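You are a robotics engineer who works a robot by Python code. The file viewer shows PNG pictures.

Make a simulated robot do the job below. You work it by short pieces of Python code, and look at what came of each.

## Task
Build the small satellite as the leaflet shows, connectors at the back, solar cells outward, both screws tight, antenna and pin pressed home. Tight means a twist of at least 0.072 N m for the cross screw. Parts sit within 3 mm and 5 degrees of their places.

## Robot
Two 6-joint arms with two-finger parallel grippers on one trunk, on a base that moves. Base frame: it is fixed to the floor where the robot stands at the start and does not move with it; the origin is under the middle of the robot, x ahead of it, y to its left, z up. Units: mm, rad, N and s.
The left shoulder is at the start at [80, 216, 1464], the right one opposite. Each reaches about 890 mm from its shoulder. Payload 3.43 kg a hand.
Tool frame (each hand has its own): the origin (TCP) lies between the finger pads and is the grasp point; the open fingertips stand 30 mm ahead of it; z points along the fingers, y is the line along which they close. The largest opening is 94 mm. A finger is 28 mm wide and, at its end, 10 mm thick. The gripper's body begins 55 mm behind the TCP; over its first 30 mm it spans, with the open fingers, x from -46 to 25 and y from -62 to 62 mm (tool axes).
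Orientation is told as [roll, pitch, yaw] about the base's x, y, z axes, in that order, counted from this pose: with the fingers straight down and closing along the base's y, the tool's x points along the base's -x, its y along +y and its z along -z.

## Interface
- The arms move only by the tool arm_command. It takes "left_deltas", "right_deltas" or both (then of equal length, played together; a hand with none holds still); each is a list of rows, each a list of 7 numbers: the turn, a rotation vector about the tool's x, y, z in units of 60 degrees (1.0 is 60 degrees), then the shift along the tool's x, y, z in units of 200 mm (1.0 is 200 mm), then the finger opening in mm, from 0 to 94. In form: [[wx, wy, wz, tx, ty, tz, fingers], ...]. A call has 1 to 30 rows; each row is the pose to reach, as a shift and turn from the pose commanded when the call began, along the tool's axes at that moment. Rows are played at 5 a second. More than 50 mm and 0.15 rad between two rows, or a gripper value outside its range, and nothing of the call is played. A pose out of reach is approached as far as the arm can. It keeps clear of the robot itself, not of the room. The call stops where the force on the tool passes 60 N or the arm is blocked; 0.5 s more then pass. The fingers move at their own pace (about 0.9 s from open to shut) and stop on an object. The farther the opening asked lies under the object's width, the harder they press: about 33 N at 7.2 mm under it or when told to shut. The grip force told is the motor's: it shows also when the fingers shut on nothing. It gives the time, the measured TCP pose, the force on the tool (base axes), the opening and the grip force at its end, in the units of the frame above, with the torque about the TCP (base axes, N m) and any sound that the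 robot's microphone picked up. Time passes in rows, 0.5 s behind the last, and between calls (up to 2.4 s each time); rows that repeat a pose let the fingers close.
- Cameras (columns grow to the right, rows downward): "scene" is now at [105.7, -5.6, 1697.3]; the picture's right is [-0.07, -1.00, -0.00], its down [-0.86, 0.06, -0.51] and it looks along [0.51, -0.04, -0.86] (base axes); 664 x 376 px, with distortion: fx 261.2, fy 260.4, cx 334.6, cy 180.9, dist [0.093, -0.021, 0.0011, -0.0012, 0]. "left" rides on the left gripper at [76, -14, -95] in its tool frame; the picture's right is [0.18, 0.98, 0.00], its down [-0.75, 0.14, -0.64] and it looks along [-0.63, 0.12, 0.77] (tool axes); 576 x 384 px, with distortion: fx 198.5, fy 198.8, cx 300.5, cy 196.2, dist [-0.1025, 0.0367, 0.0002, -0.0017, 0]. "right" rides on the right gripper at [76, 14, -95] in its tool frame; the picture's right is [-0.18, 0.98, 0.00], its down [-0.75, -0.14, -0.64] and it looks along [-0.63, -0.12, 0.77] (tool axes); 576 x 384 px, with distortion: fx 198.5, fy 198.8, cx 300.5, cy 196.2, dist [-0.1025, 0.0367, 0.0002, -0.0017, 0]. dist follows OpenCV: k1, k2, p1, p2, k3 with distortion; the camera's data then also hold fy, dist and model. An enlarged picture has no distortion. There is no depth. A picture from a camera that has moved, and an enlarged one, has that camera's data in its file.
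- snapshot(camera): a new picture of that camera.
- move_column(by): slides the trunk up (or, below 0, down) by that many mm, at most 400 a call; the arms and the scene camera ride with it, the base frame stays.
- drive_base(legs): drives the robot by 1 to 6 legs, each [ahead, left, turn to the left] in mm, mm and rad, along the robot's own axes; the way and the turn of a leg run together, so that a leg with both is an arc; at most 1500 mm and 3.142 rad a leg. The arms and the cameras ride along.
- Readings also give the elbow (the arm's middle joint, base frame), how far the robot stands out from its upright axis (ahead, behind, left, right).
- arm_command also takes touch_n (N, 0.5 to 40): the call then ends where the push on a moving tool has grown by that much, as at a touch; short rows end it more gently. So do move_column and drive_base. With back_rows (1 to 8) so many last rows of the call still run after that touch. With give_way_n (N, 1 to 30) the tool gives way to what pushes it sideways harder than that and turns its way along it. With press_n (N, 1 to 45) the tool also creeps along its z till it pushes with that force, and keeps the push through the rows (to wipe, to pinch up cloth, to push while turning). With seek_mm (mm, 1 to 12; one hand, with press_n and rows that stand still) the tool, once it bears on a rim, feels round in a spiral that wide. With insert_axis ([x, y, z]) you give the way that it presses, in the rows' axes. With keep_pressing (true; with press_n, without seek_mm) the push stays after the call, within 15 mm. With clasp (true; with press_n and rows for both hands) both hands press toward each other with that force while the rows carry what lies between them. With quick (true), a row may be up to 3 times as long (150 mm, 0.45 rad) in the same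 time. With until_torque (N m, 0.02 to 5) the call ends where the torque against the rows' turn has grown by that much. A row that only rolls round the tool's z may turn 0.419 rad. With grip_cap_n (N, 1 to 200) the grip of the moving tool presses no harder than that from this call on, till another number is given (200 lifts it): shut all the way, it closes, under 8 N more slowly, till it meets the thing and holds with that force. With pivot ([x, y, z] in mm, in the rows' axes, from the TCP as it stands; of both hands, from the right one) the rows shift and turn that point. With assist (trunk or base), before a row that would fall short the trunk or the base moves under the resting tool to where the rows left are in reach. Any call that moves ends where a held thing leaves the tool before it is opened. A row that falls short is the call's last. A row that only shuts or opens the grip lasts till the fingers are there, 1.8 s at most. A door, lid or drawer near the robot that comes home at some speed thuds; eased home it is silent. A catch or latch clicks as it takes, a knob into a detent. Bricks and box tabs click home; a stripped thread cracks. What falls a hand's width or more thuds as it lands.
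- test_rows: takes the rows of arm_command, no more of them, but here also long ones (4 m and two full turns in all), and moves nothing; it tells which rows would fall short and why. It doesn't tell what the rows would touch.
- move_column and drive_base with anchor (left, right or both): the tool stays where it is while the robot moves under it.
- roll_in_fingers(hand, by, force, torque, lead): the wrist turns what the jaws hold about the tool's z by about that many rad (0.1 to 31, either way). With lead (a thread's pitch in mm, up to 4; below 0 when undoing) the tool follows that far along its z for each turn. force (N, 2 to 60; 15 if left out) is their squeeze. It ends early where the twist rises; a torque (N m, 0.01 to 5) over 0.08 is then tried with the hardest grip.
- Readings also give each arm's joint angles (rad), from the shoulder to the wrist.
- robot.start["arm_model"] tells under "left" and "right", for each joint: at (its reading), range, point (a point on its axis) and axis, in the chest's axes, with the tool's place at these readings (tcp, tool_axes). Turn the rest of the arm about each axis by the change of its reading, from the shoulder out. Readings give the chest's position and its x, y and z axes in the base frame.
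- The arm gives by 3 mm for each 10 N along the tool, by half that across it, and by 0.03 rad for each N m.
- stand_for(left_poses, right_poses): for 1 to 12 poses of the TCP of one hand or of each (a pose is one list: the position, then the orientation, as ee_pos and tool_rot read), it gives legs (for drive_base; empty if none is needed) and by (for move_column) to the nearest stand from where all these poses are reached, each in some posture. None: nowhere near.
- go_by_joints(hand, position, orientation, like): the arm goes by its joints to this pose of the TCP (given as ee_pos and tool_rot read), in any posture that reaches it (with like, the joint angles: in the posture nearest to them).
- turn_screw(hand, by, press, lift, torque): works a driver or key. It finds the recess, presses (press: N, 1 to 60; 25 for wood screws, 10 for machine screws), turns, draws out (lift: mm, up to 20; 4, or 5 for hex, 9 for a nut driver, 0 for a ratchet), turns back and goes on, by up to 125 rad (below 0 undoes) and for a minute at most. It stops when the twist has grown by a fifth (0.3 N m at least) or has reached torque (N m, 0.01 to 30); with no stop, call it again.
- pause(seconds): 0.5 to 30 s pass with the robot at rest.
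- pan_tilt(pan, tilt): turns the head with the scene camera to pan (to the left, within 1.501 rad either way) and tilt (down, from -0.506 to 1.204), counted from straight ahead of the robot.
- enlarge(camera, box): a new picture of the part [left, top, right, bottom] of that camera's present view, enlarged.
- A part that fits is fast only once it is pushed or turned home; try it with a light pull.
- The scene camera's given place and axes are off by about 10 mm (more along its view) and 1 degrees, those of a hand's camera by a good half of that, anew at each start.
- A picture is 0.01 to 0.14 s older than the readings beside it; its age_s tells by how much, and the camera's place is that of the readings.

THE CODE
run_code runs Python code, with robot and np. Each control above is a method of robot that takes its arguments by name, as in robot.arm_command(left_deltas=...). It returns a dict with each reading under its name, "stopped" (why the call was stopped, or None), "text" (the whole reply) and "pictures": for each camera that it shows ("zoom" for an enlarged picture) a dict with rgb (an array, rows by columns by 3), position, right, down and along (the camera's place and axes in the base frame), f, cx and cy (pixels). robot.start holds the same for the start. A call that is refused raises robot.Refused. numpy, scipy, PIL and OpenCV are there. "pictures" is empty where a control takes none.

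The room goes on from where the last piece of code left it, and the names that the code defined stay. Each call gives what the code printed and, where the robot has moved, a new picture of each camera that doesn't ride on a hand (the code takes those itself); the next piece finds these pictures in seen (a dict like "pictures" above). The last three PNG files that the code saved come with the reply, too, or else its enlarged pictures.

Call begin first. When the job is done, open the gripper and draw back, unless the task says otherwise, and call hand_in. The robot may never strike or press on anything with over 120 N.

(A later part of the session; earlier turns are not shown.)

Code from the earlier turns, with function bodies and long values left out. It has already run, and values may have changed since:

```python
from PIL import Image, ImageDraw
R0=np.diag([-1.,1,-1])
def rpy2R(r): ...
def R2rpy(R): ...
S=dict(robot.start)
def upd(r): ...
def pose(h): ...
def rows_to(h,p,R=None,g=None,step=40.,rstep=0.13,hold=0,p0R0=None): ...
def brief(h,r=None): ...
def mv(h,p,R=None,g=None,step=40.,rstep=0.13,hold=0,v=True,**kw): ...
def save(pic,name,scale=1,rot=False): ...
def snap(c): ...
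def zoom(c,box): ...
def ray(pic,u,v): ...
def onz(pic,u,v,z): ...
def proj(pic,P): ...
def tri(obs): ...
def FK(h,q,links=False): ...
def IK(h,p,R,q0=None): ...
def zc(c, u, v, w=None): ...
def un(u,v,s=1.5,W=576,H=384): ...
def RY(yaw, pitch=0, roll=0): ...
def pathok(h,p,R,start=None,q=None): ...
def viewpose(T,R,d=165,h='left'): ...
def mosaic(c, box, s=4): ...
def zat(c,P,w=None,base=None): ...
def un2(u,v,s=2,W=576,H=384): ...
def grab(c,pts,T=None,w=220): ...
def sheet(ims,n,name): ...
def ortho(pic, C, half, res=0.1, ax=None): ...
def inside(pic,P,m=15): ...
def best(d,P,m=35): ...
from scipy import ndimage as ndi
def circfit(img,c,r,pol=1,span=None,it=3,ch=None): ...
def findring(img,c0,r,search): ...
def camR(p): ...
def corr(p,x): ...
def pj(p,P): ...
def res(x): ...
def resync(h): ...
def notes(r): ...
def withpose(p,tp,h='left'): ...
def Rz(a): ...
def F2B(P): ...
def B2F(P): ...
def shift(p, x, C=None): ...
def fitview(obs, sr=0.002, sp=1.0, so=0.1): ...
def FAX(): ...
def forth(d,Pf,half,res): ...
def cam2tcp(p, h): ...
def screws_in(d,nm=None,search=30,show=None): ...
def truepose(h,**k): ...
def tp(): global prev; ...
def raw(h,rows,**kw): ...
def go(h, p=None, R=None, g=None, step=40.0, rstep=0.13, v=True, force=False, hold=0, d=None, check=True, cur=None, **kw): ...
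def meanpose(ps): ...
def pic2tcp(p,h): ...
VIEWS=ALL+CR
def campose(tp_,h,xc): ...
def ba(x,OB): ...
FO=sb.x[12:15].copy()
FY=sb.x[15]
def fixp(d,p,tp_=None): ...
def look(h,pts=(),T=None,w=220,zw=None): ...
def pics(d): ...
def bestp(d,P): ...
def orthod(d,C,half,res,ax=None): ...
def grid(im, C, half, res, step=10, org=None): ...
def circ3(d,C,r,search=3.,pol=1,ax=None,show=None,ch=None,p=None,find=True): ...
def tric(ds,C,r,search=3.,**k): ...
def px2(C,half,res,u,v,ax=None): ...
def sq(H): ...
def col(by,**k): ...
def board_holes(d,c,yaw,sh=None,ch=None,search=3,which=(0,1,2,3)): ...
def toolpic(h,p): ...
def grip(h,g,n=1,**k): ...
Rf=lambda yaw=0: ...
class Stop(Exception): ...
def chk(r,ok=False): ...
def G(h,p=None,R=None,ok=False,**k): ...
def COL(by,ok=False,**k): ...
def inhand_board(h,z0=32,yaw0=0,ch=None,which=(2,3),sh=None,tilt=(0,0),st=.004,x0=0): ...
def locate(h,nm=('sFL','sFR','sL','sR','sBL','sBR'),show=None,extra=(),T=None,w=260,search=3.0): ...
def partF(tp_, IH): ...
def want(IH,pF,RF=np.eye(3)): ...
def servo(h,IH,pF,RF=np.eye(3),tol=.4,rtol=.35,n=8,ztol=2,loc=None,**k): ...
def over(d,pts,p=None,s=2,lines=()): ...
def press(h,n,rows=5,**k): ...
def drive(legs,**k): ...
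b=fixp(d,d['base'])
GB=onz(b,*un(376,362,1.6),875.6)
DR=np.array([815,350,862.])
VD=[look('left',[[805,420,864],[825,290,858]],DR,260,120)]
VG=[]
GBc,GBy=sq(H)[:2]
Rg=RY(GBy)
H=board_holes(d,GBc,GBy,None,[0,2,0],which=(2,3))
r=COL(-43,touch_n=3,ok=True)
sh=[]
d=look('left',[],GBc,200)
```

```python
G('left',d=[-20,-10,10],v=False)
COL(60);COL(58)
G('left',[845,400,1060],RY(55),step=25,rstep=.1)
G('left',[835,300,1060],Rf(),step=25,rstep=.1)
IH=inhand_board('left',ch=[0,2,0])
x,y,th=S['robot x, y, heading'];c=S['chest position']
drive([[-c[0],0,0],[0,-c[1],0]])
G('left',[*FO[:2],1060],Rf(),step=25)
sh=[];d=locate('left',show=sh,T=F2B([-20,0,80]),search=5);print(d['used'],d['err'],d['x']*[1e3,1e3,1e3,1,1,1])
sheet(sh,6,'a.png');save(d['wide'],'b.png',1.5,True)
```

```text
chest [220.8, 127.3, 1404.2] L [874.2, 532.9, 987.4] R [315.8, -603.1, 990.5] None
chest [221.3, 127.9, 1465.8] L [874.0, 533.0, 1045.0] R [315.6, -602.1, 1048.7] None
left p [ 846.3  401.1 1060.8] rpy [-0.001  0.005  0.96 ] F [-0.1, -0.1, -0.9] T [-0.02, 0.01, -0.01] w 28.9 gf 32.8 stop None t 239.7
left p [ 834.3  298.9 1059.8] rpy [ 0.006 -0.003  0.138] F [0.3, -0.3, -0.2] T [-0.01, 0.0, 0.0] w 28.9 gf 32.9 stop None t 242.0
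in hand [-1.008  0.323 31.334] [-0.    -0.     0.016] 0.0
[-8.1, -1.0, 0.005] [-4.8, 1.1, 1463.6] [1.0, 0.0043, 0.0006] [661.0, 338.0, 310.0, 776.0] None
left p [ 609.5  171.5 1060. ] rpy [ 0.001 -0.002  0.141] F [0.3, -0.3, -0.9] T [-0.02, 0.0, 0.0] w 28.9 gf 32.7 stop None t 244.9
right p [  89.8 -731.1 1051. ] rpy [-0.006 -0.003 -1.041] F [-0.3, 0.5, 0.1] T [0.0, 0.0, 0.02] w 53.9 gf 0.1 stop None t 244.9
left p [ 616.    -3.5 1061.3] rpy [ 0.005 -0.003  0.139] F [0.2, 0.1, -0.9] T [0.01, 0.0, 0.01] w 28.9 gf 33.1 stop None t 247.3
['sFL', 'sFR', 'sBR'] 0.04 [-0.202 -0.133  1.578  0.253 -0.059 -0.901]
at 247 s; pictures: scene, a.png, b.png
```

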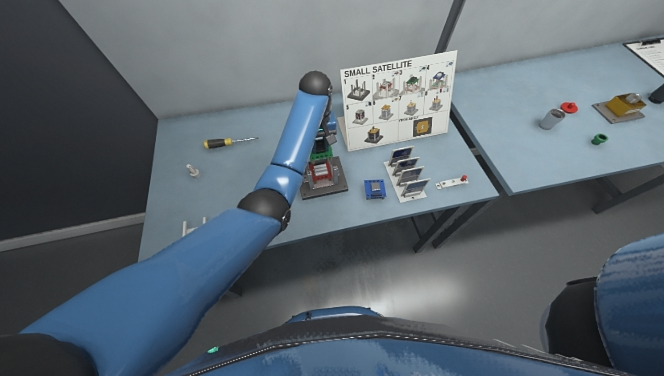

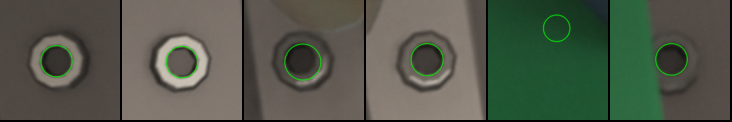

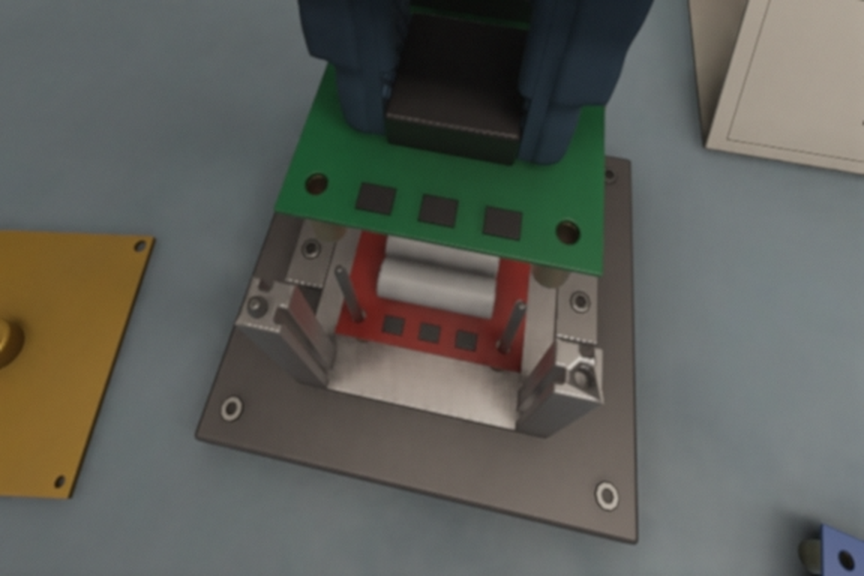

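```python
IHb=(IH[0]+IH[1]@[0,0,-25.6],IH[1])
d=servo('left',IHb,np.array([0,0,118.]),nm=('sFL','sFR','sBR'),n=2,tol=1)
d=servo('left',IHb,np.array([0,0,96.]),nm=('sFL','sFR'),T=F2B([-28,0,90]),w=180,tol=.45)
Image.fromarray(over(d,[F2B([-28,28,91]),F2B([-28,-28,91]),F2B([-44.8,44.8,102]),F2B([-44.8,-44.8,102])],s=1.5)).save('a.png')
r=COL(-15,touch_n=4,ok=True);brief('left')
if not r['stopped']:
    r=COL(-58,touch_n=5,ok=True);brief('left')
d=locate('left',nm=('sFL','sFR'),T=F2B([-28,0,60]),w=220);print(partF(d['tp'],IHb)[0],d['used'])
save(d['wide'],'b.png',1.5,True)
```

```text
0 err [ 0.21 -2.58 12.53] [ 0.35 -0.21 -0.19] ['sFL', 'sFR', 'sBR'] 0.05
1 err [ 0.68 -0.09  1.47] [-0.18 -0.15  0.3 ] ['sFL', 'sFR', 'sBR'] 0.04
0 err [ 0.69 -0.14 23.42] [-0.17 -0.14  0.29] ['sFL', 'sFR'] 0.02
1 err [-1.    0.84 -0.21] [-0.11 -0.15  0.3 ] ['sFL', 'sFR'] 0.0
2 err [0.68 0.24 0.16] [-0.12 -0.12  0.28] ['sFL', 'sFR'] 0.01
3 err [-0.03  0.43 -0.19] [-0.22 -0.14  0.28] ['sFL', 'sFR'] 0.02
chest [-2.6, -3.6, 1451.9] L [616.4, -0.9, 1011.8] R [91.6, -735.7, 1035.1] None
left p [ 616.4   -0.9 1011.8] rpy [-0.001 -0.003  0.149] F [-0.6, 0.6, -0.6] T [-0.01, 0.02, 0.03] w 28.9 gf 33.2 stop None t 251.8
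  !! stopped: the force on the tool changed by as much as was asked; the commanded pose is now the measured one
chest [-2.5, -3.1, 1396.8] L [616.2, -1.1, 959.1] R [90.4, -733.8, 981.1] the force on the tool changed by as much as was asked; the commanded pose is now the measured one
left p [616.2  -1.1 959.1] rpy [-0.001 -0.003  0.149] F [0.4, 0.1, 0.9] T [0.02, 0.06, 0.01] w 28.9 gf 32.8 stop the force on the tool changed by as much as was asked; the commanded pose is now the measured one t 255.7
[ 0.195 -0.414 29.858] ['sFL', 'sFR']
at 256 s; pictures: scene, a.png, b.png
```

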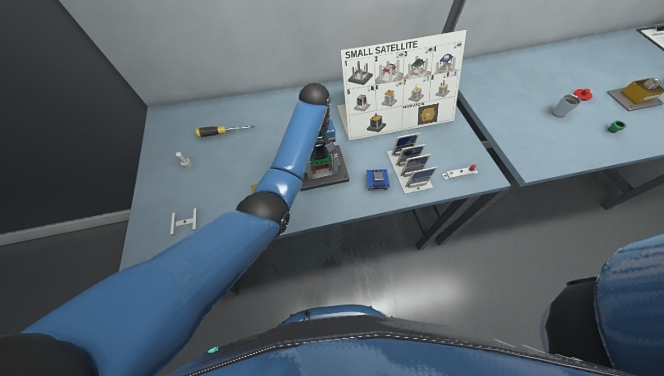

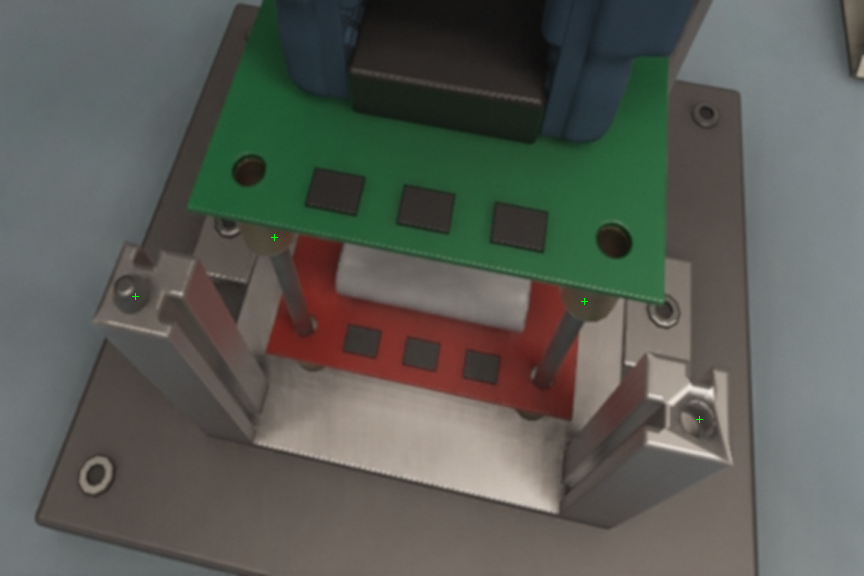

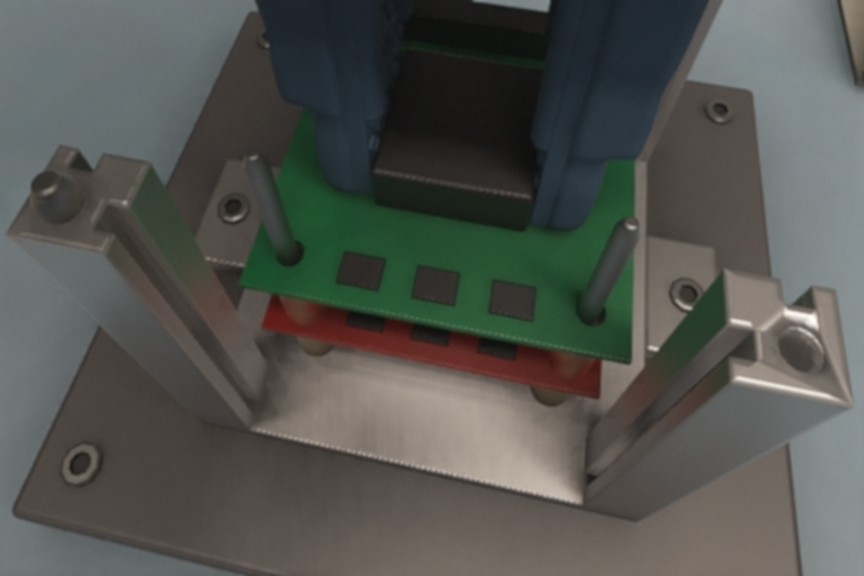

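```python
press('left',8,6)
G('left',d=[0,0,1],v=False)
grip('left',42,2)
COL(70)
G('left',[*FO[:2],1050],Rf(),v=False)
BB=np.array([557,-185,875.6]);VG=[]
for yaw in (-70,-130,-180):
    R=RY(yaw);p=viewpose(BB,R,160);print(p,pathok('left',p,R))
    G('left',p,R);VG.append(look('left',[BB],BB,220,120))
sheet([grid(orthod(x,BB,60,.27),BB,60,.27) for x in VG],3,'b.png');save(VG[-1]['wide'],'a.png',1.5,True)
```

```text
left p [616.1  -1.1 959.1] rpy [-0.001 -0.003  0.149] F [-0.4, 0.9, 6.1] T [0.09, -0.02, -0.02] w 28.9 gf 32.9 stop None t 257.0
left p [616.3  -1.3 958.8] rpy [-0.001 -0.003  0.149] F [0.2, -0.5, -1.0] T [-0.03, -0.02, 0.05] w 41.8 gf 0.1 stop None t 258.9
chest [-3.0, -4.1, 1466.7] L [616.9, -0.3, 1027.9] R [89.9, -734.0, 1050.3] None
[ 548.709 -170.991 1035.6  ] (0, array([-0.685,  0.813,  0.   ,  0.86 ,  0.   , -1.674, -0.541]))
left p [ 547.5 -168.3 1036.2] rpy [-0.003  0.005 -1.23 ] F [0.3, 0.2, -0.2] T [0.02, 0.0, 0.0] w 41.8 gf 0.1 stop None t 263.7
[ 564.986 -170.815 1035.6  ] (0, array([-0.668,  0.876,  0.   ,  0.74 ,  0.   , -1.616, -1.605]))
left p [ 565.5 -170.9 1034.7] rpy [-0.003 -0.003 -2.27 ] F [-0.4, 0.3, -0.2] T [0.01, -0.01, -0.01] w 41.8 gf 0.0 stop None t 265.8
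[ 573.  -182.  1035.6] (0, array([-0.674,  0.96 ,  0.   ,  0.573,  0.   , -1.533, -2.472]))
left p [ 571.7 -182.5 1036.5] rpy [ 0.001 -0.001 -3.141] F [-0.2, 0.0, 0.2] T [0.01, -0.01, -0.02] w 41.8 gf 0.1 stop None t 267.7
at 268 s; pictures: scene, b.png, a.png
```

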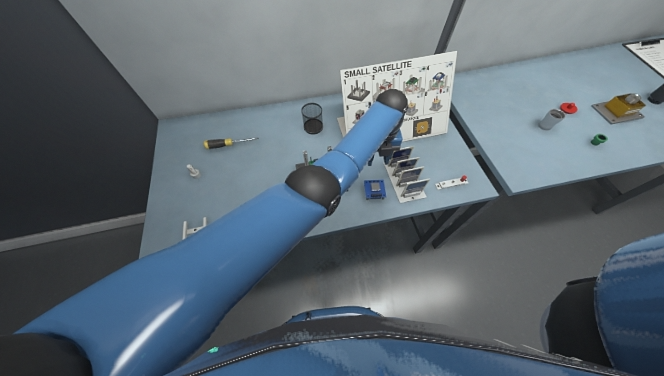

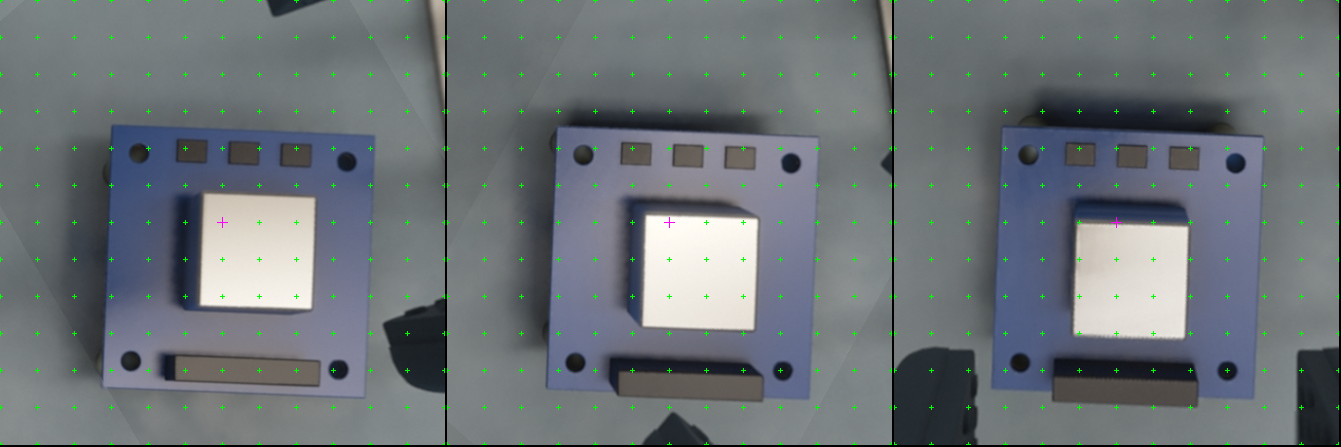

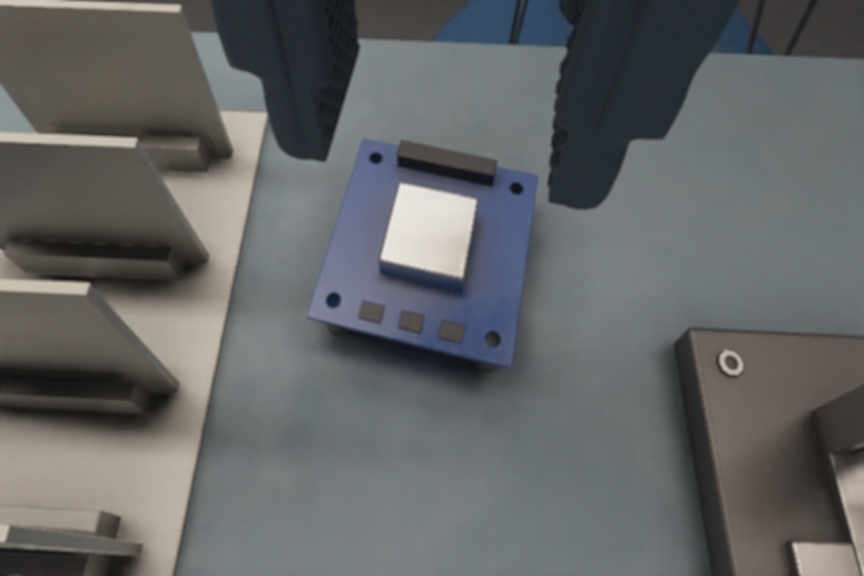

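```python
H=[]
for uv in [(338,369),(130,361),(346,161),(139,153)]:
    P,e,r=tric(VG,px2(BB,60,.27,*uv),2.6,ch=[0,0,1.5]);print(P,e,r);H.append(P)
print(sq(H));BBc,BBy=sq(H)[:2];BBc[2]=875.6
Rg=RY(BBy)
G('left',[*BBc[:2],1040],Rg,g=44)
COL(-90,touch_n=5)
d=look('left',[BBc],BBc,220,130)
H=board_holes(d,BBc,BBy,None,[0,0,1.5],which=(2,3));c=np.mean(H,0)+Rz(np.radians(BBy))@[28,0,0];print(c)
G('left',[*((c+BBc)/2)[:2],940],Rg,v=False,cur=d['tp'])
r=COL(-39,touch_n=3,ok=True);brief('left')
if r['stopped']: COL(1.5)
assert S['left_ee_pos'][2]<909
grip('left',0,2,grip_cap_n=30)
COL(12);upd(robot.pause(seconds=1.));brief('left')
sh=[];IH=inhand_board('left',ch=[0,0,1.5],sh=sh)
d=look('left',[],BBc,200);save(d['wide'],'b.png',1.4,True);sheet(sh,2,'a.png')
```

```text
[ 517.488 -214.919  877.111] [0.65, 0.25, 0.5] [2.63 2.36 2.38]
[ 519.696 -159.355  877.093] [0.5, 0.11, 0.4] [2.53 2.6  2.56]
[ 573.254 -217.241  877.156] [0.55, 0.13, 0.44] [2.57 2.61 2.64]
[ 575.511 -161.583  877.074] [0.48, 0.19, 0.34] [2.62 2.69 2.71]
(array([ 546.487, -188.275,  877.108]), np.float64(177.68324981676878), np.float64(55.837109793689784), np.float64(55.65594763295842))
left p [ 546.2 -187.9 1039.5] rpy [0.005 0.007 3.103] F [-0.5, 0.6, 0.6] T [-0.01, -0.01, -0.01] w 43.8 gf 0.1 stop None t 268.6
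chest [-2.4, -3.3, 1377.1] L [546.3, -189.6, 948.5] R [90.8, -735.0, 962.0] None
[ 546.236 -189.623  875.6  ]
  !! stopped: the force on the tool changed by as much as was asked; the commanded pose is now the measured one
chest [-2.6, -3.0, 1341.8] L [546.8, -188.2, 905.3] R [90.2, -734.2, 927.6] the force on the tool changed by as much as was asked; the commanded pose is now the measured one
left p [ 546.8 -188.2  905.3] rpy [ 0.003 -0.002  3.103] F [-0.2, -0.1, 0.5] T [0.03, -0.02, 0.01] w 43.8 gf 0.0 stop the force on the tool changed by as much as was asked; the commanded pose is now the measured one t 278.2
chest [-2.6, -3.0, 1341.8] L [545.6, -188.3, 906.3] R [90.7, -734.5, 927.4] None
left p [ 545.9 -187.8  906.5] rpy [ 0.003 -0.004  3.103] F [-0.2, -0.7, 0.1] T [0.01, -0.01, 0.01] w 28.8 gf 32.8 stop None t 280.0
chest [-2.3, -2.9, 1352.8] L [545.1, -188.2, 920.1] R [89.7, -734.1, 940.3] None
left p [ 546.1 -187.6  919.3] rpy [ 0.003 -0.004  3.103] F [0.5, -0.4, -0.2] T [-0.01, 0.01, -0.01] w 28.8 gf 32.4 stop None t 281.8
in hand [-1.489  0.37  31.12 ] [-0.    -0.    -0.009] 0.0
at 282 s; pictures: scene, b.png, a.png
```

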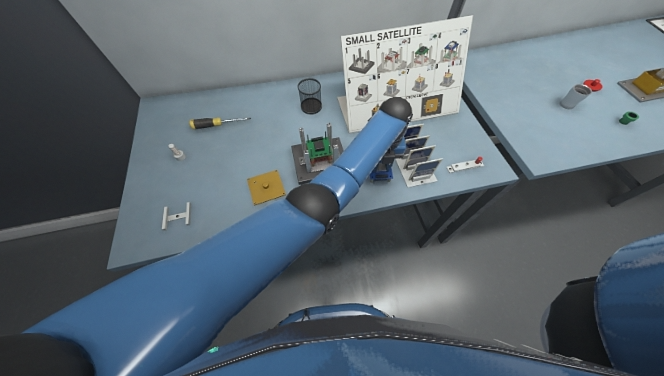

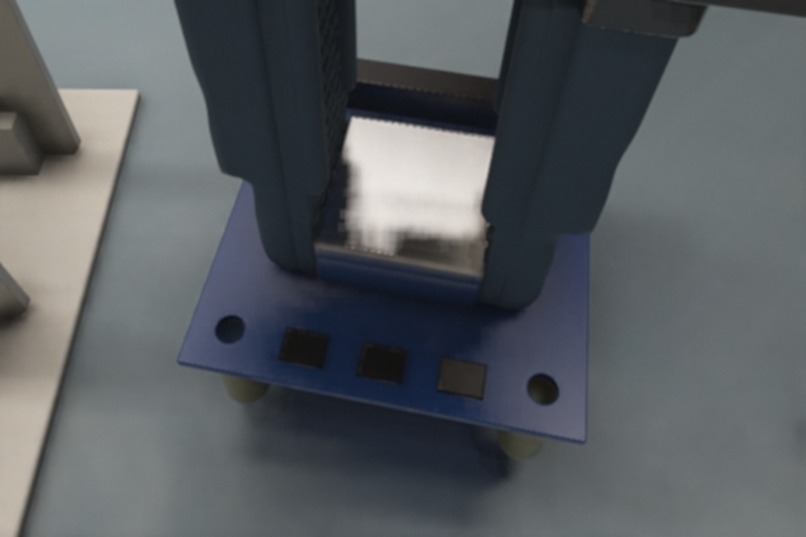

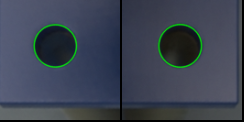

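```python
COL(55);COL(55)
G('left',[550,-170,1060],RY(-130),step=25,rstep=.1,v=False)
G('left',[580,-90,1060],RY(-60),step=25,rstep=.1,v=False)
G('left',[*FO[:2],1060],Rf(),step=25,rstep=.1)
IH=inhand_board('left',ch=[0,0,1.5])
IHb=(IH[0]+IH[1]@[0,0,-25.6],IH[1])
d=servo('left',IHb,np.array([0,0,118.]),nm=('sFL','sFR','sBR'),n=2,tol=1)
d=servo('left',IHb,np.array([0,0,96.]),nm=('sFL','sFR'),T=F2B([-28,0,90]),w=180,tol=.45)
r=COL(-15,touch_n=4,ok=True);brief('left')
if not r['stopped']:
    r=COL(-30,touch_n=5,ok=True);brief('left')
d=locate('left',nm=('sFL','sFR'),T=F2B([-28,0,70]),w=220);print(partF(d['tp'],IHb)[0],d['used'])
save(d['wide'],'b.png',1.5,True)
```

```text
chest [-3.6, -4.1, 1410.2] L [545.6, -187.2, 974.3] R [90.3, -734.0, 994.5] None
chest [-2.7, -2.8, 1464.3] L [546.6, -187.7, 1028.0] R [92.1, -734.6, 1049.3] None
left p [ 617.4   -1.1 1058.9] rpy [-0.005 -0.001  0.135] F [0.6, 0.3, 0.2] T [0.0, 0.0, -0.01] w 28.8 gf 33.3 stop None t 293.0
in hand [-1.442  0.317 31.057] [ 0.    -0.    -0.016] 0.0
0 err [ 1.57 -0.75 11.45] [-0.31 -0.03 -0.48] ['sFL', 'sFR', 'sBR'] 0.04
1 err [0.49 0.55 1.25] [ 0.17 -0.11  0.02] ['sFL', 'sFR', 'sBR'] 0.03
0 err [ 0.54  0.47 23.14] [ 0.19 -0.08  0.  ] ['sFL', 'sFR'] 0.02
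1 err [ 0.86  0.44 -1.3 ] [ 0.14 -0.04 -0.02] ['sFL', 'sFR'] 0.01
2 err [-0.14  0.28  0.58] [ 0.13 -0.06 -0.02] ['sFL', 'sFR'] 0.0
chest [-2.9, -3.6, 1452.5] L [616.5, -0.5, 1011.0] R [90.7, -733.5, 1034.8] None
left p [ 616.5   -0.5 1011. ] rpy [ 0.004 -0.001  0.143] F [-0.2, -0.4, -0.3] T [-0.02, -0.01, 0.02] w 28.8 gf 32.8 stop None t 296.7
  !! stopped: the force on the tool changed by as much as was asked; the commanded pose is now the measured one
chest [-3.3, -3.8, 1423.7] L [616.1, -1.1, 984.9] R [90.8, -735.0, 1009.4] the force on the tool changed by as much as was asked; the commanded pose is now the measured one
left p [616.1  -1.1 984.9] rpy [ 0.004 -0.004  0.145] F [0.1, 0.2, 1.5] T [-0.01, -0.05, 0.03] w 28.8 gf 33.1 stop the force on the tool changed by as much as was asked; the commanded pose is now the measured one t 299.2
[ 0.414 -0.403 55.686] ['sFL', 'sFR']
at 299 s; pictures: scene, b.png
```

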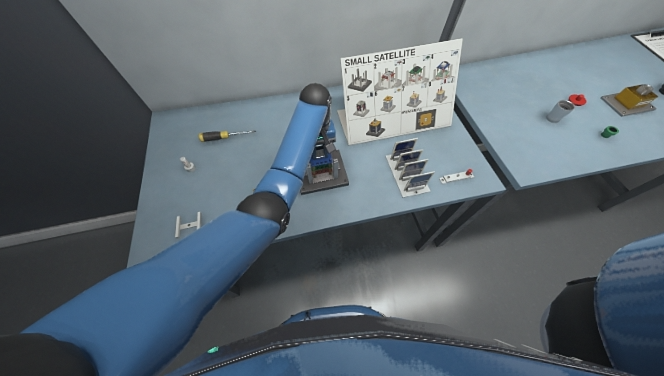

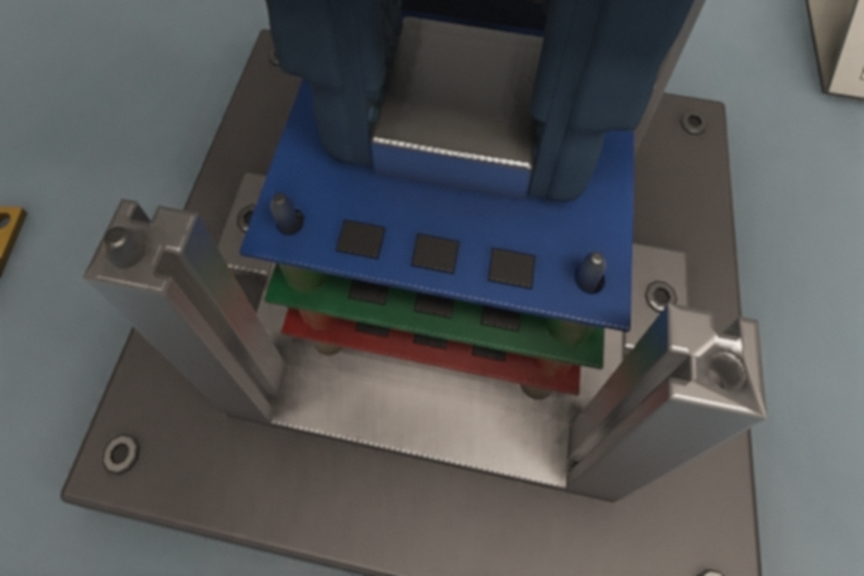

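```python
press('left',8,6)
G('left',d=[0,0,1],v=False)
grip('left',42,2)
COL(45)
G('left',[*FO[:2],1060],Rf(),v=False)
R=RY(-100,-40);p=viewpose(F2B([10,0,45]),R,150,'left');print(p)
G('left',[600,60,1060],RY(-60,-10),v=False)
G('left',p,R)
d=look('left',[],F2B([10,0,45]),170);save(d['wide'],'a.png',2,True)
G('left',[600,300,1070],RY(-30),v=False)
G('left',[560,520,1085],RY(0))
```

```text
left p [615.8  -1.2 984.9] rpy [ 0.004 -0.004  0.145] F [-1.8, 1.2, 6.9] T [0.0, 0.06, 0.0] w 28.8 gf 33.2 stop None t 300.5
left p [616.3  -1.3 984.7] rpy [ 0.004 -0.004  0.145] F [0.0, 0.4, -0.1] T [0.01, -0.03, 0.02] w 42.0 gf 0.1 stop None t 302.6
chest [-2.4, -3.7, 1464.5] L [616.8, -1.5, 1028.5] R [90.8, -735.0, 1052.7] None
[ 642.74   108.705 1021.918]
left p [ 641.9  109.9 1020. ] rpy [-0.003 -0.698 -1.741] F [-0.2, 0.6, -0.2] T [0.01, 0.0, 0.01] w 42.0 gf 0.1 stop None t 309.0
left p [ 563.1  519.9 1081.2] rpy [-0.001  0.004 -0.007] F [-1.2, -0.2, -0.3] T [0.0, -0.05, 0.0] w 42.0 gf 0.1 stop None t 313.6
at 314 s; pictures: scene, a.png
```

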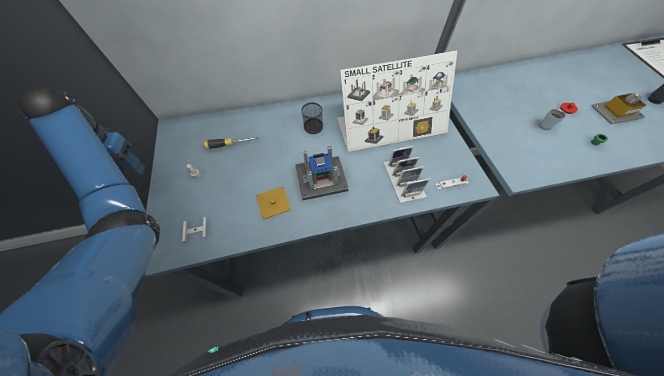

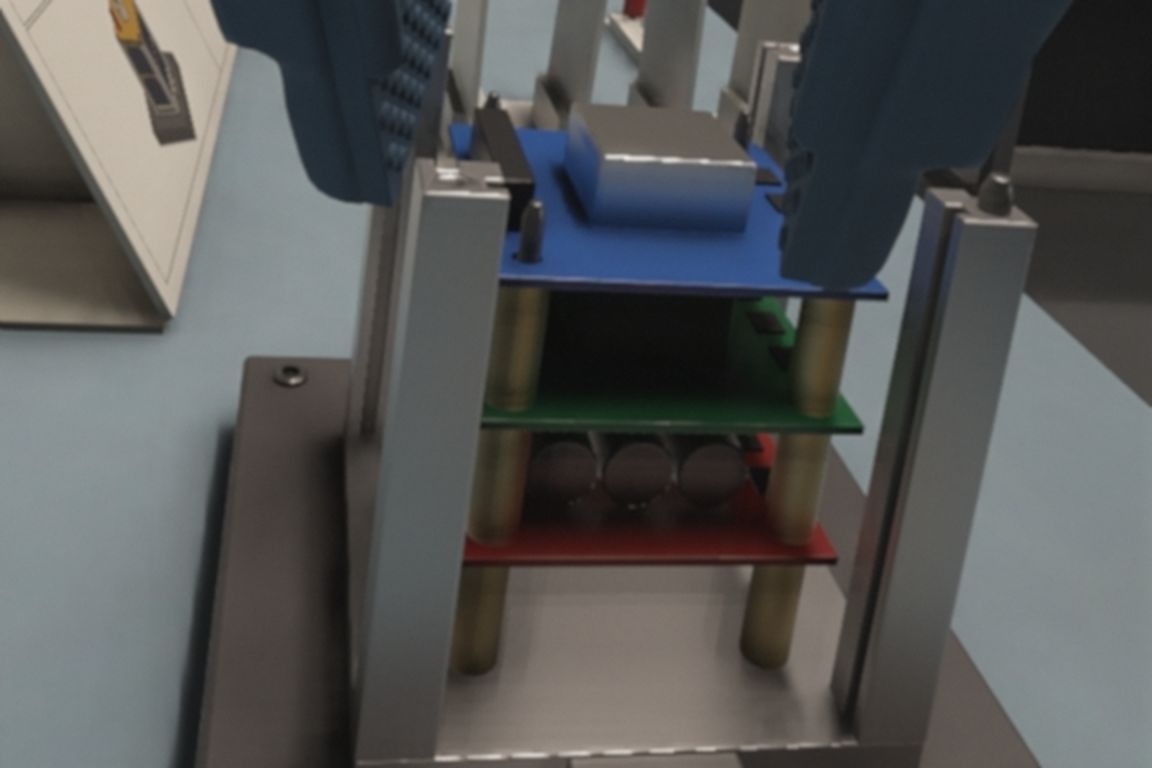

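```python
G('right',[280,-690,1040],RY(-30),v=False,g=60)
G('right',[480,-520,1040],RY(0),v=False)
PT=np.array([590,-305,951.]);VP=[]
for p,v in [([520,-310,1020],(8,-25,0)),([590,-330,1040],(98,0,0)),([590,-280,1040],(-82,0,0))]:
    R=RY(*v);print(pathok('right',p,R))
    if v[0]==-82: G('right',[590,-305,1045],RY(8),v=False)
    G('right',p,R)
    pts=[PT+Rz(FY)@[a,b,0] for a in(-45,45) for b in(-30,30)] if v[0]!=8 else [[525,-320,870],[525,-320,940]]
    VP.append(look('right',pts,PT+[0,0,-40],300,130))
save(VP[0]['wide'],'a.png',2,True)
sheet([grid(orthod(x,PT,(85,60),.18,FAX()),PT,(85,60),.18) for x in VP[1:]],2,'b.png')
save(VP[1]['wide'],'c.png',2,True)
```

```text
(0, array([ 0.287,  0.084,  0.   ,  1.912,  0.174, -1.594, -0.383]))
right p [ 516.9 -309.5 1021.3] rpy [ 0.003 -0.444  0.142] F [0.2, -0.1, 0.7] T [0.0, 0.01, 0.03] w 60.2 gf 0.1 stop None t 318.9
(0, array([ 0.219,  0.525,  0.   ,  1.394,  0.   , -1.919, -1.926]))
right p [ 591.6 -331.7 1041.3] rpy [0.003 0.001 1.716] F [0.1, -0.2, 0.4] T [0.03, -0.01, -0.02] w 60.2 gf 0.2 stop None t 322.0
(504.2, array([-0.442,  0.262,  0.   ,  1.792,  0.041, -2.007, -3.002]))
right p [ 591.  -279.9 1039.6] rpy [-0.006 -0.004 -1.43 ] F [0.4, 0.6, 0.2] T [-0.02, -0.03, 0.01] w 60.2 gf 0.1 stop None t 328.0
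at 328 s; pictures: scene, a.png, b.png, c.png
```

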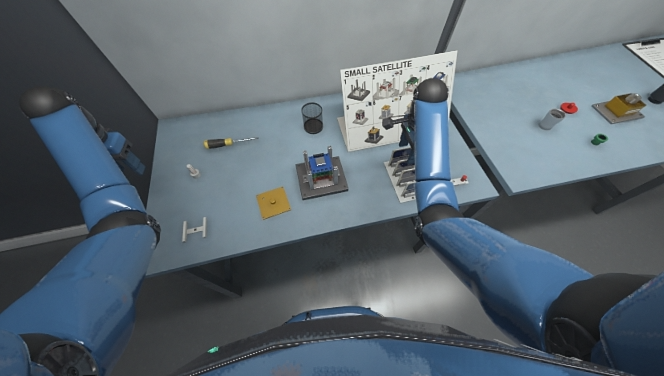

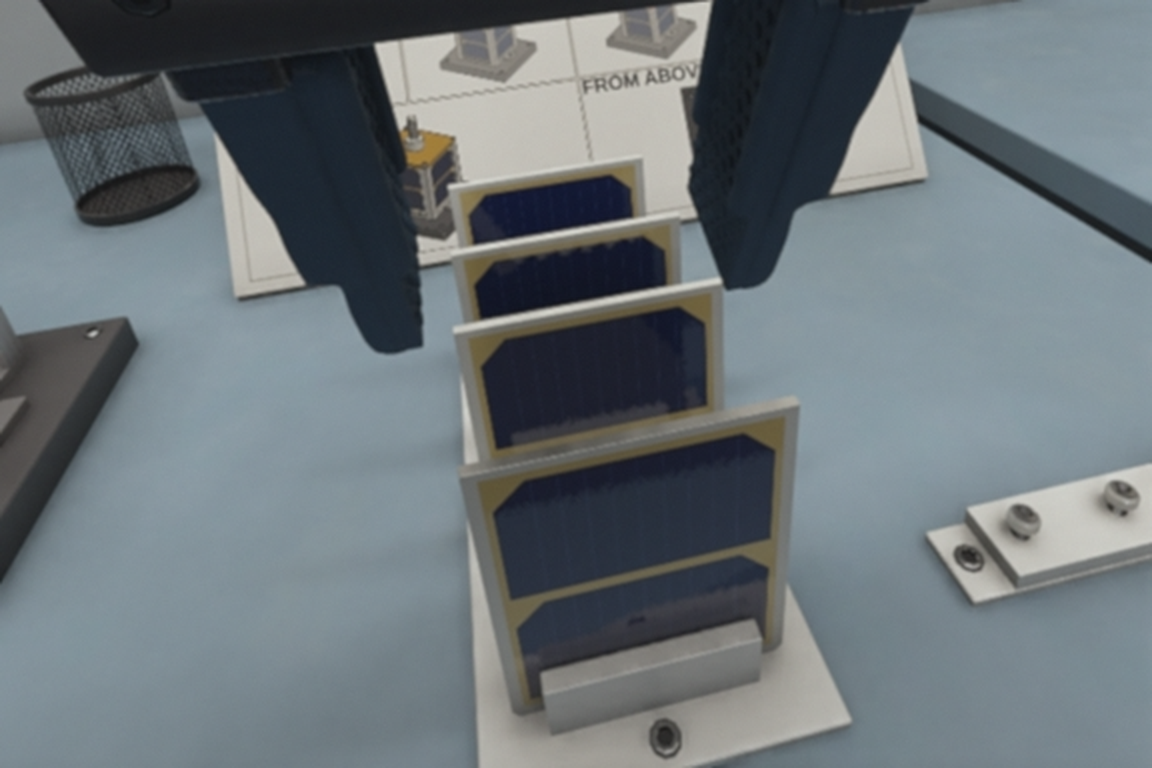

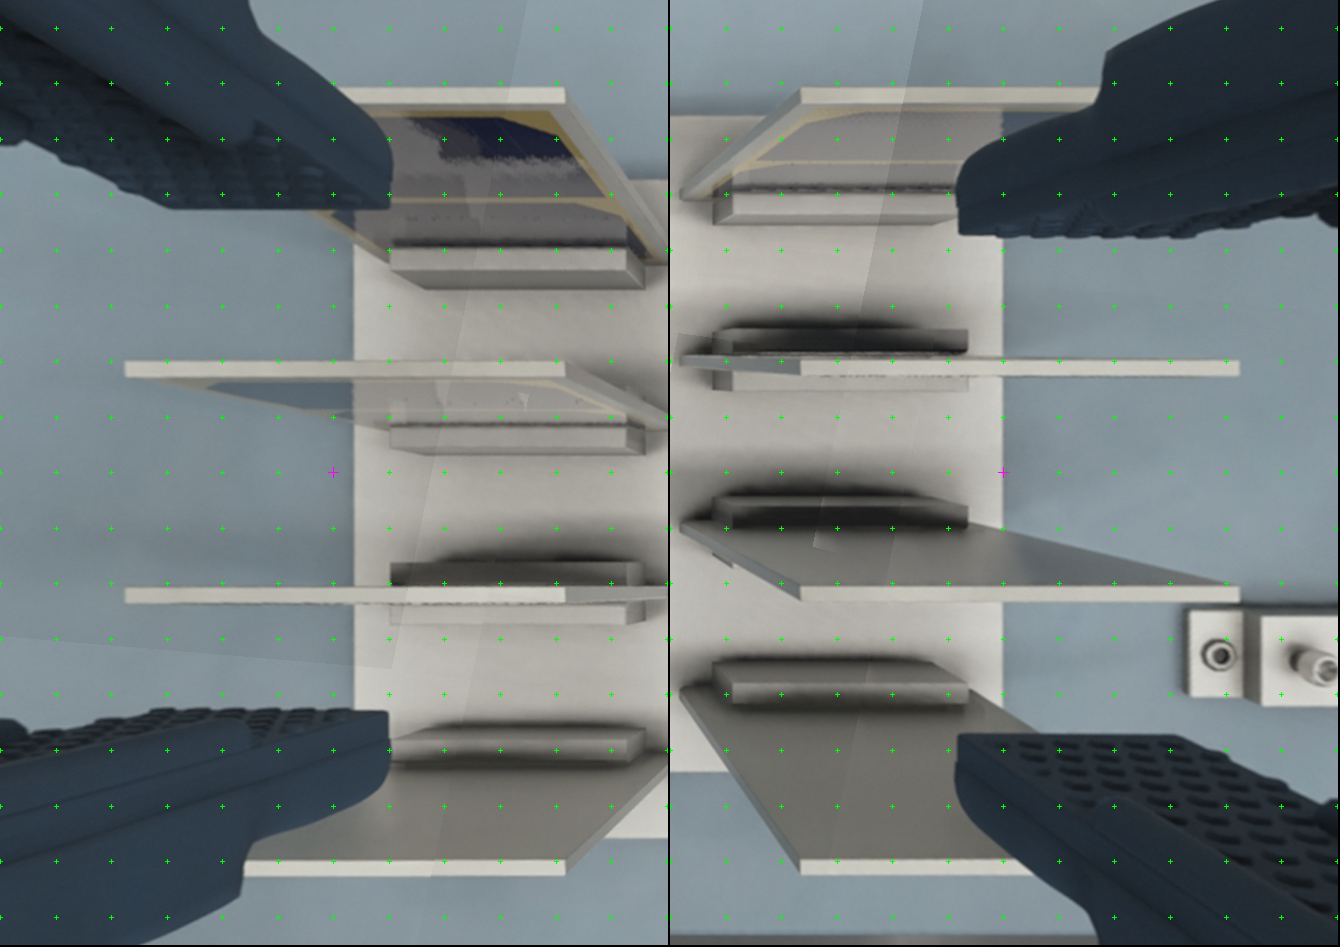

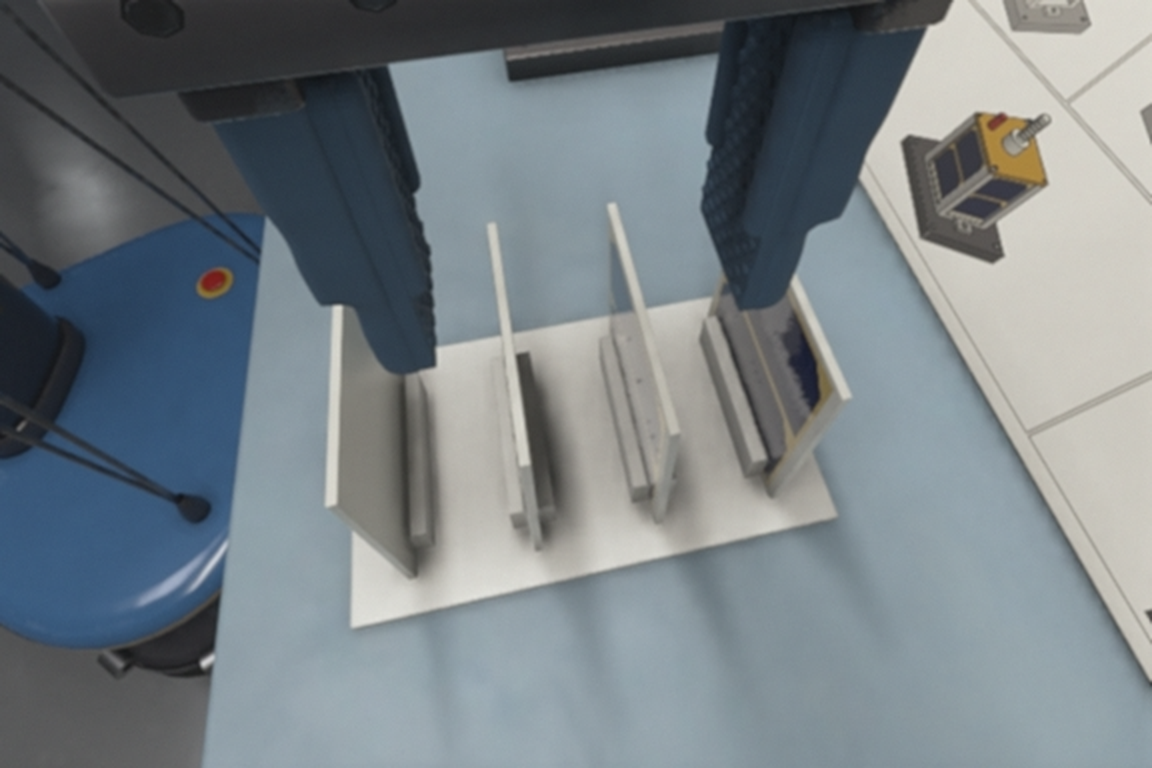

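```python
PX=[-69.1,-24.1,20.9,65.9]
def pick_panel(i,yaw):
    P=PT+Rz(FY)@[PX[i],-2.65,0];R=Rf(yaw)
    G('right',[*P[:2],1030],R,g=16,v=False)
    G('right',[*P[:2],990],R,v=False,step=20)
    d=look('right');e=d['tp'][0]-P;print('off',e)
    G('right',[*P[:2],966],R,step=6,touch_n=3,cur=d['tp'])
    grip('right',0,2,grip_cap_n=30)
    G('right',d=[0,0,25],step=5,touch_n=8)
Rf=lambda yaw=0: RY(np.degrees(FY)+yaw)
pick_panel(0,-90)
d=look('right',[],np.array(pose('right')[0])+[0,20,-70],200);save(d['wide'],'a.png',2,True)
```

```text
off [ 1.098  0.208 42.041]
right p [ 523.3 -318.4  966.9] rpy [ 0.001  0.002 -1.43 ] F [0.1, 0.0, 0.2] T [0.01, 0.0, 0.0] w 15.6 gf 0.1 stop None t 331.6
right p [ 523.6 -318.4  966.6] rpy [-0.001  0.001 -1.428] F [0.2, -0.4, 0.1] T [0.02, 0.01, -0.02] w 1.9 gf 32.5 stop None t 332.6
right p [ 522.1 -319.2  991.7] rpy [ 0.001  0.001 -1.429] F [-0.4, 0.7, 0.2] T [-0.03, 0.03, 0.02] w 1.9 gf 32.8 stop None t 334.3
at 334 s; pictures: scene, a.png
```

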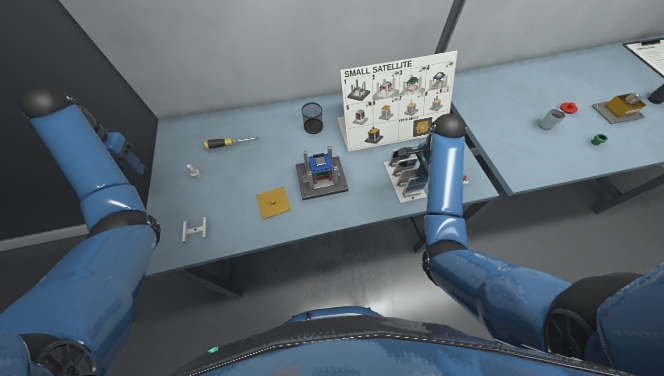

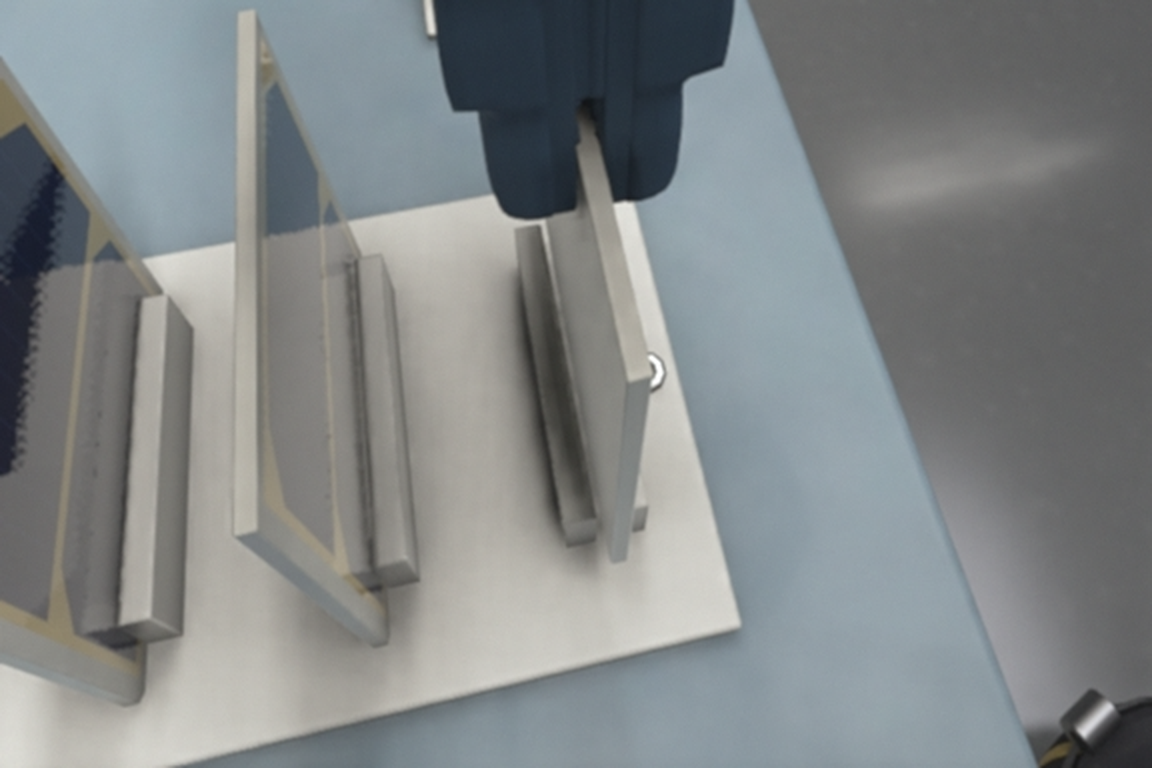

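```python
COL(1504-S['chest position'][2])
G('right',[540,-190,1040],v=False,step=25)
G('right',[625,-160,1112],v=False,step=25)
def panel_pics(h):
    b=toolpic(h,snap(h));d={'cam':h,'tp':(np.zeros(3),np.eye(3)),'base':b}
    d['z']=[zat(h,P,None,b) for P in ([39,0,45],[0,0,113],[35,0,16])]
    return d
dp=panel_pics('right')
ex,ey,ez=np.eye(3)
i1=grid(orthod(dp,[30,0,16],(20,8),.05,(-ex,ey)),0,(20,8),.05,2)
i2=grid(orthod(dp,[0,0,113],(48,10),.12,(-ex,ey)),0,(48,10),.12,5)
i3=grid(orthod(dp,[39.6,0,65],(60,8),.15,(-ez,ey)),0,(60,8),.15,5)
sheet([i1,i2,i3],3,'a.png')
```

```text
chest [-2.7, -3.2, 1505.4] L [562.3, 519.1, 1118.3] R [522.4, -318.9, 1028.6] None
at 339 s; pictures: scene, a.png
```

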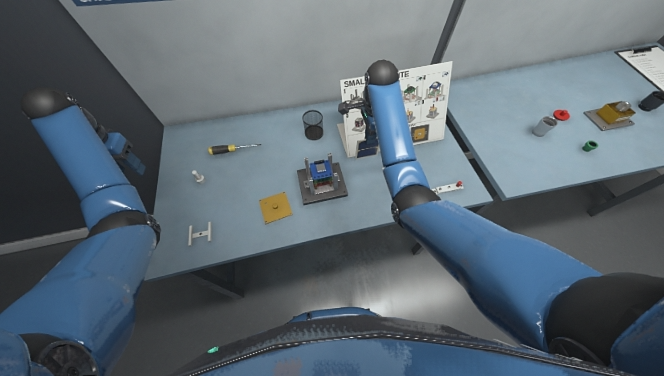

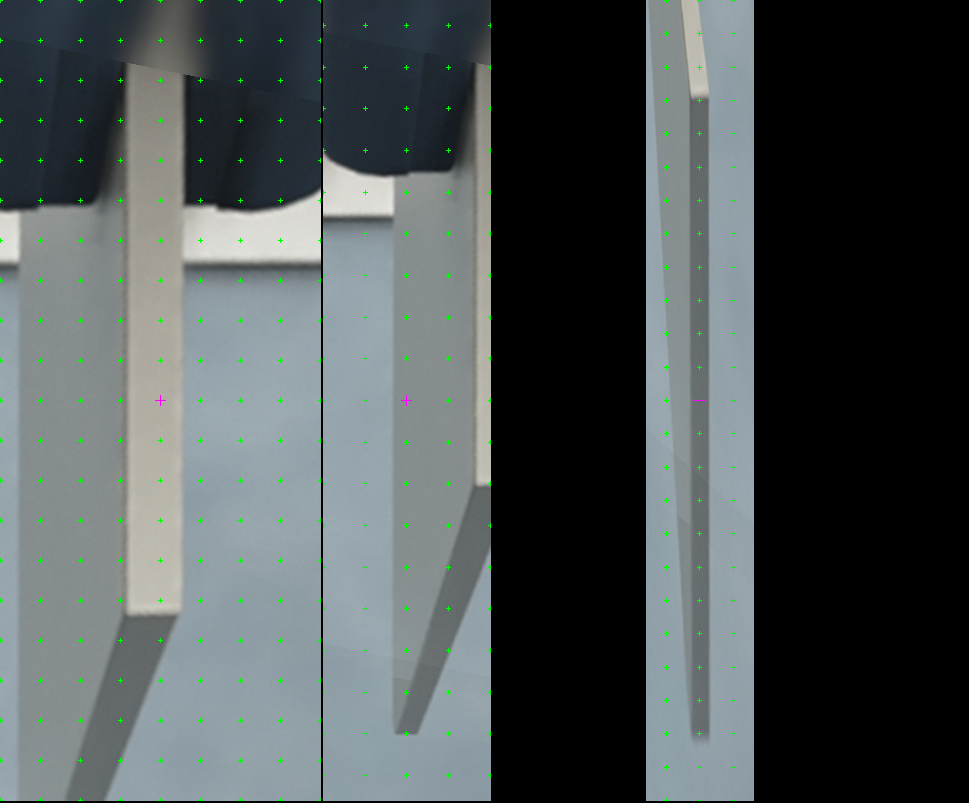

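```python
def avgpost(Pf,z,half=9,res=.1):
    ims=[]
    for d in VIEWS:
        C=F2B([*Pf,z]);p=bestp(d,C)
        if 'dist' in p or inside(p,C,45)<0: continue
        g=np.log(ortho(p,C,half,res,FAX()).astype(float).mean(2)+10)
        g=ndi.gaussian_gradient_magnitude(g,1.0);ims.append(g/np.percentile(g,97))
    return np.mean(np.clip(ims,0,1.3),0),len(ims)
for z in (101,101.5,102,102.5,103,103.5,104):
    print(z,[round(float(avgpost(P,z)[0].var())*1e3,2) for P in ([45,45],[45,-45],[-45,45],[-45,-45])])
ims=[]
for P in ([45,45],[45,-45],[-45,45],[-45,-45]):
    g,n=avgpost(P,102.3,9,.05);im=np.repeat(np.clip(g*280,0,255).astype(np.uint8)[...,None],3,2);ims.append(grid(im,0,9,.05,2))
sheet(ims,2,'a.png')
```

```text
101 [31.84, 24.53, 25.19, 32.91]
101.5 [33.87, 27.13, 28.0, 35.67]
102 [33.19, 26.53, 28.55, 33.59]
102.5 [30.63, 24.61, 25.86, 29.1]
103 [27.41, 21.17, 21.88, 25.29]
103.5 [24.11, 17.79, 18.47, 22.0]
104 [23.11, 15.54, 15.68, 19.61]
at 339 s; pictures: a.png
```

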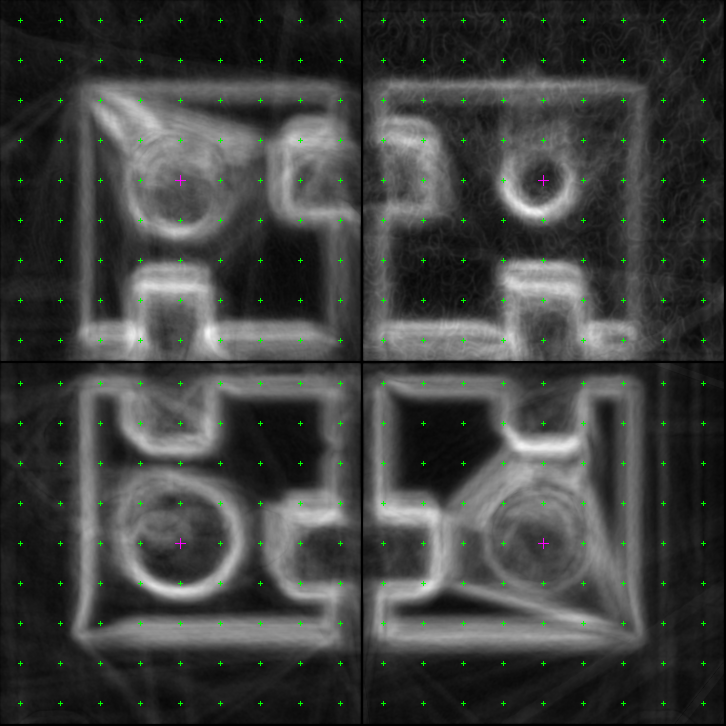

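```python
IHp=(np.array([0.8,0.05,113.5]),R0)
G('right',[635,-140,1115],Rf(0),v=False,rstep=.12)
G('right',[645,-100,1115],Rf(88),v=False,rstep=.12)
RF=Rz(np.pi/2);tgt=np.array([45.5,0.15,0])
G('right',*want(IHp,tgt+[0,0,125],RF),step=20)
sh=[];d=locate('right',show=sh,T=F2B([45,-20,100]),w=280);print(d['used'],d['err'],partF(d['tp'],IHp)[0])
sheet(sh,6,'a.png');save(d['wide'],'b.png',2,True)
```

```text
right p [ 661.7    9.2 1108.8] rpy [ 0.007 -0.002  1.71 ] F [0.0, -0.5, 0.1] T [0.02, 0.01, 0.02] w 1.9 gf 33.0 stop None t 346.7
['sFR', 'sR', 'sBR'] 0.06 [ 44.997   0.644 124.031]
at 347 s; pictures: scene, a.png, b.png
```

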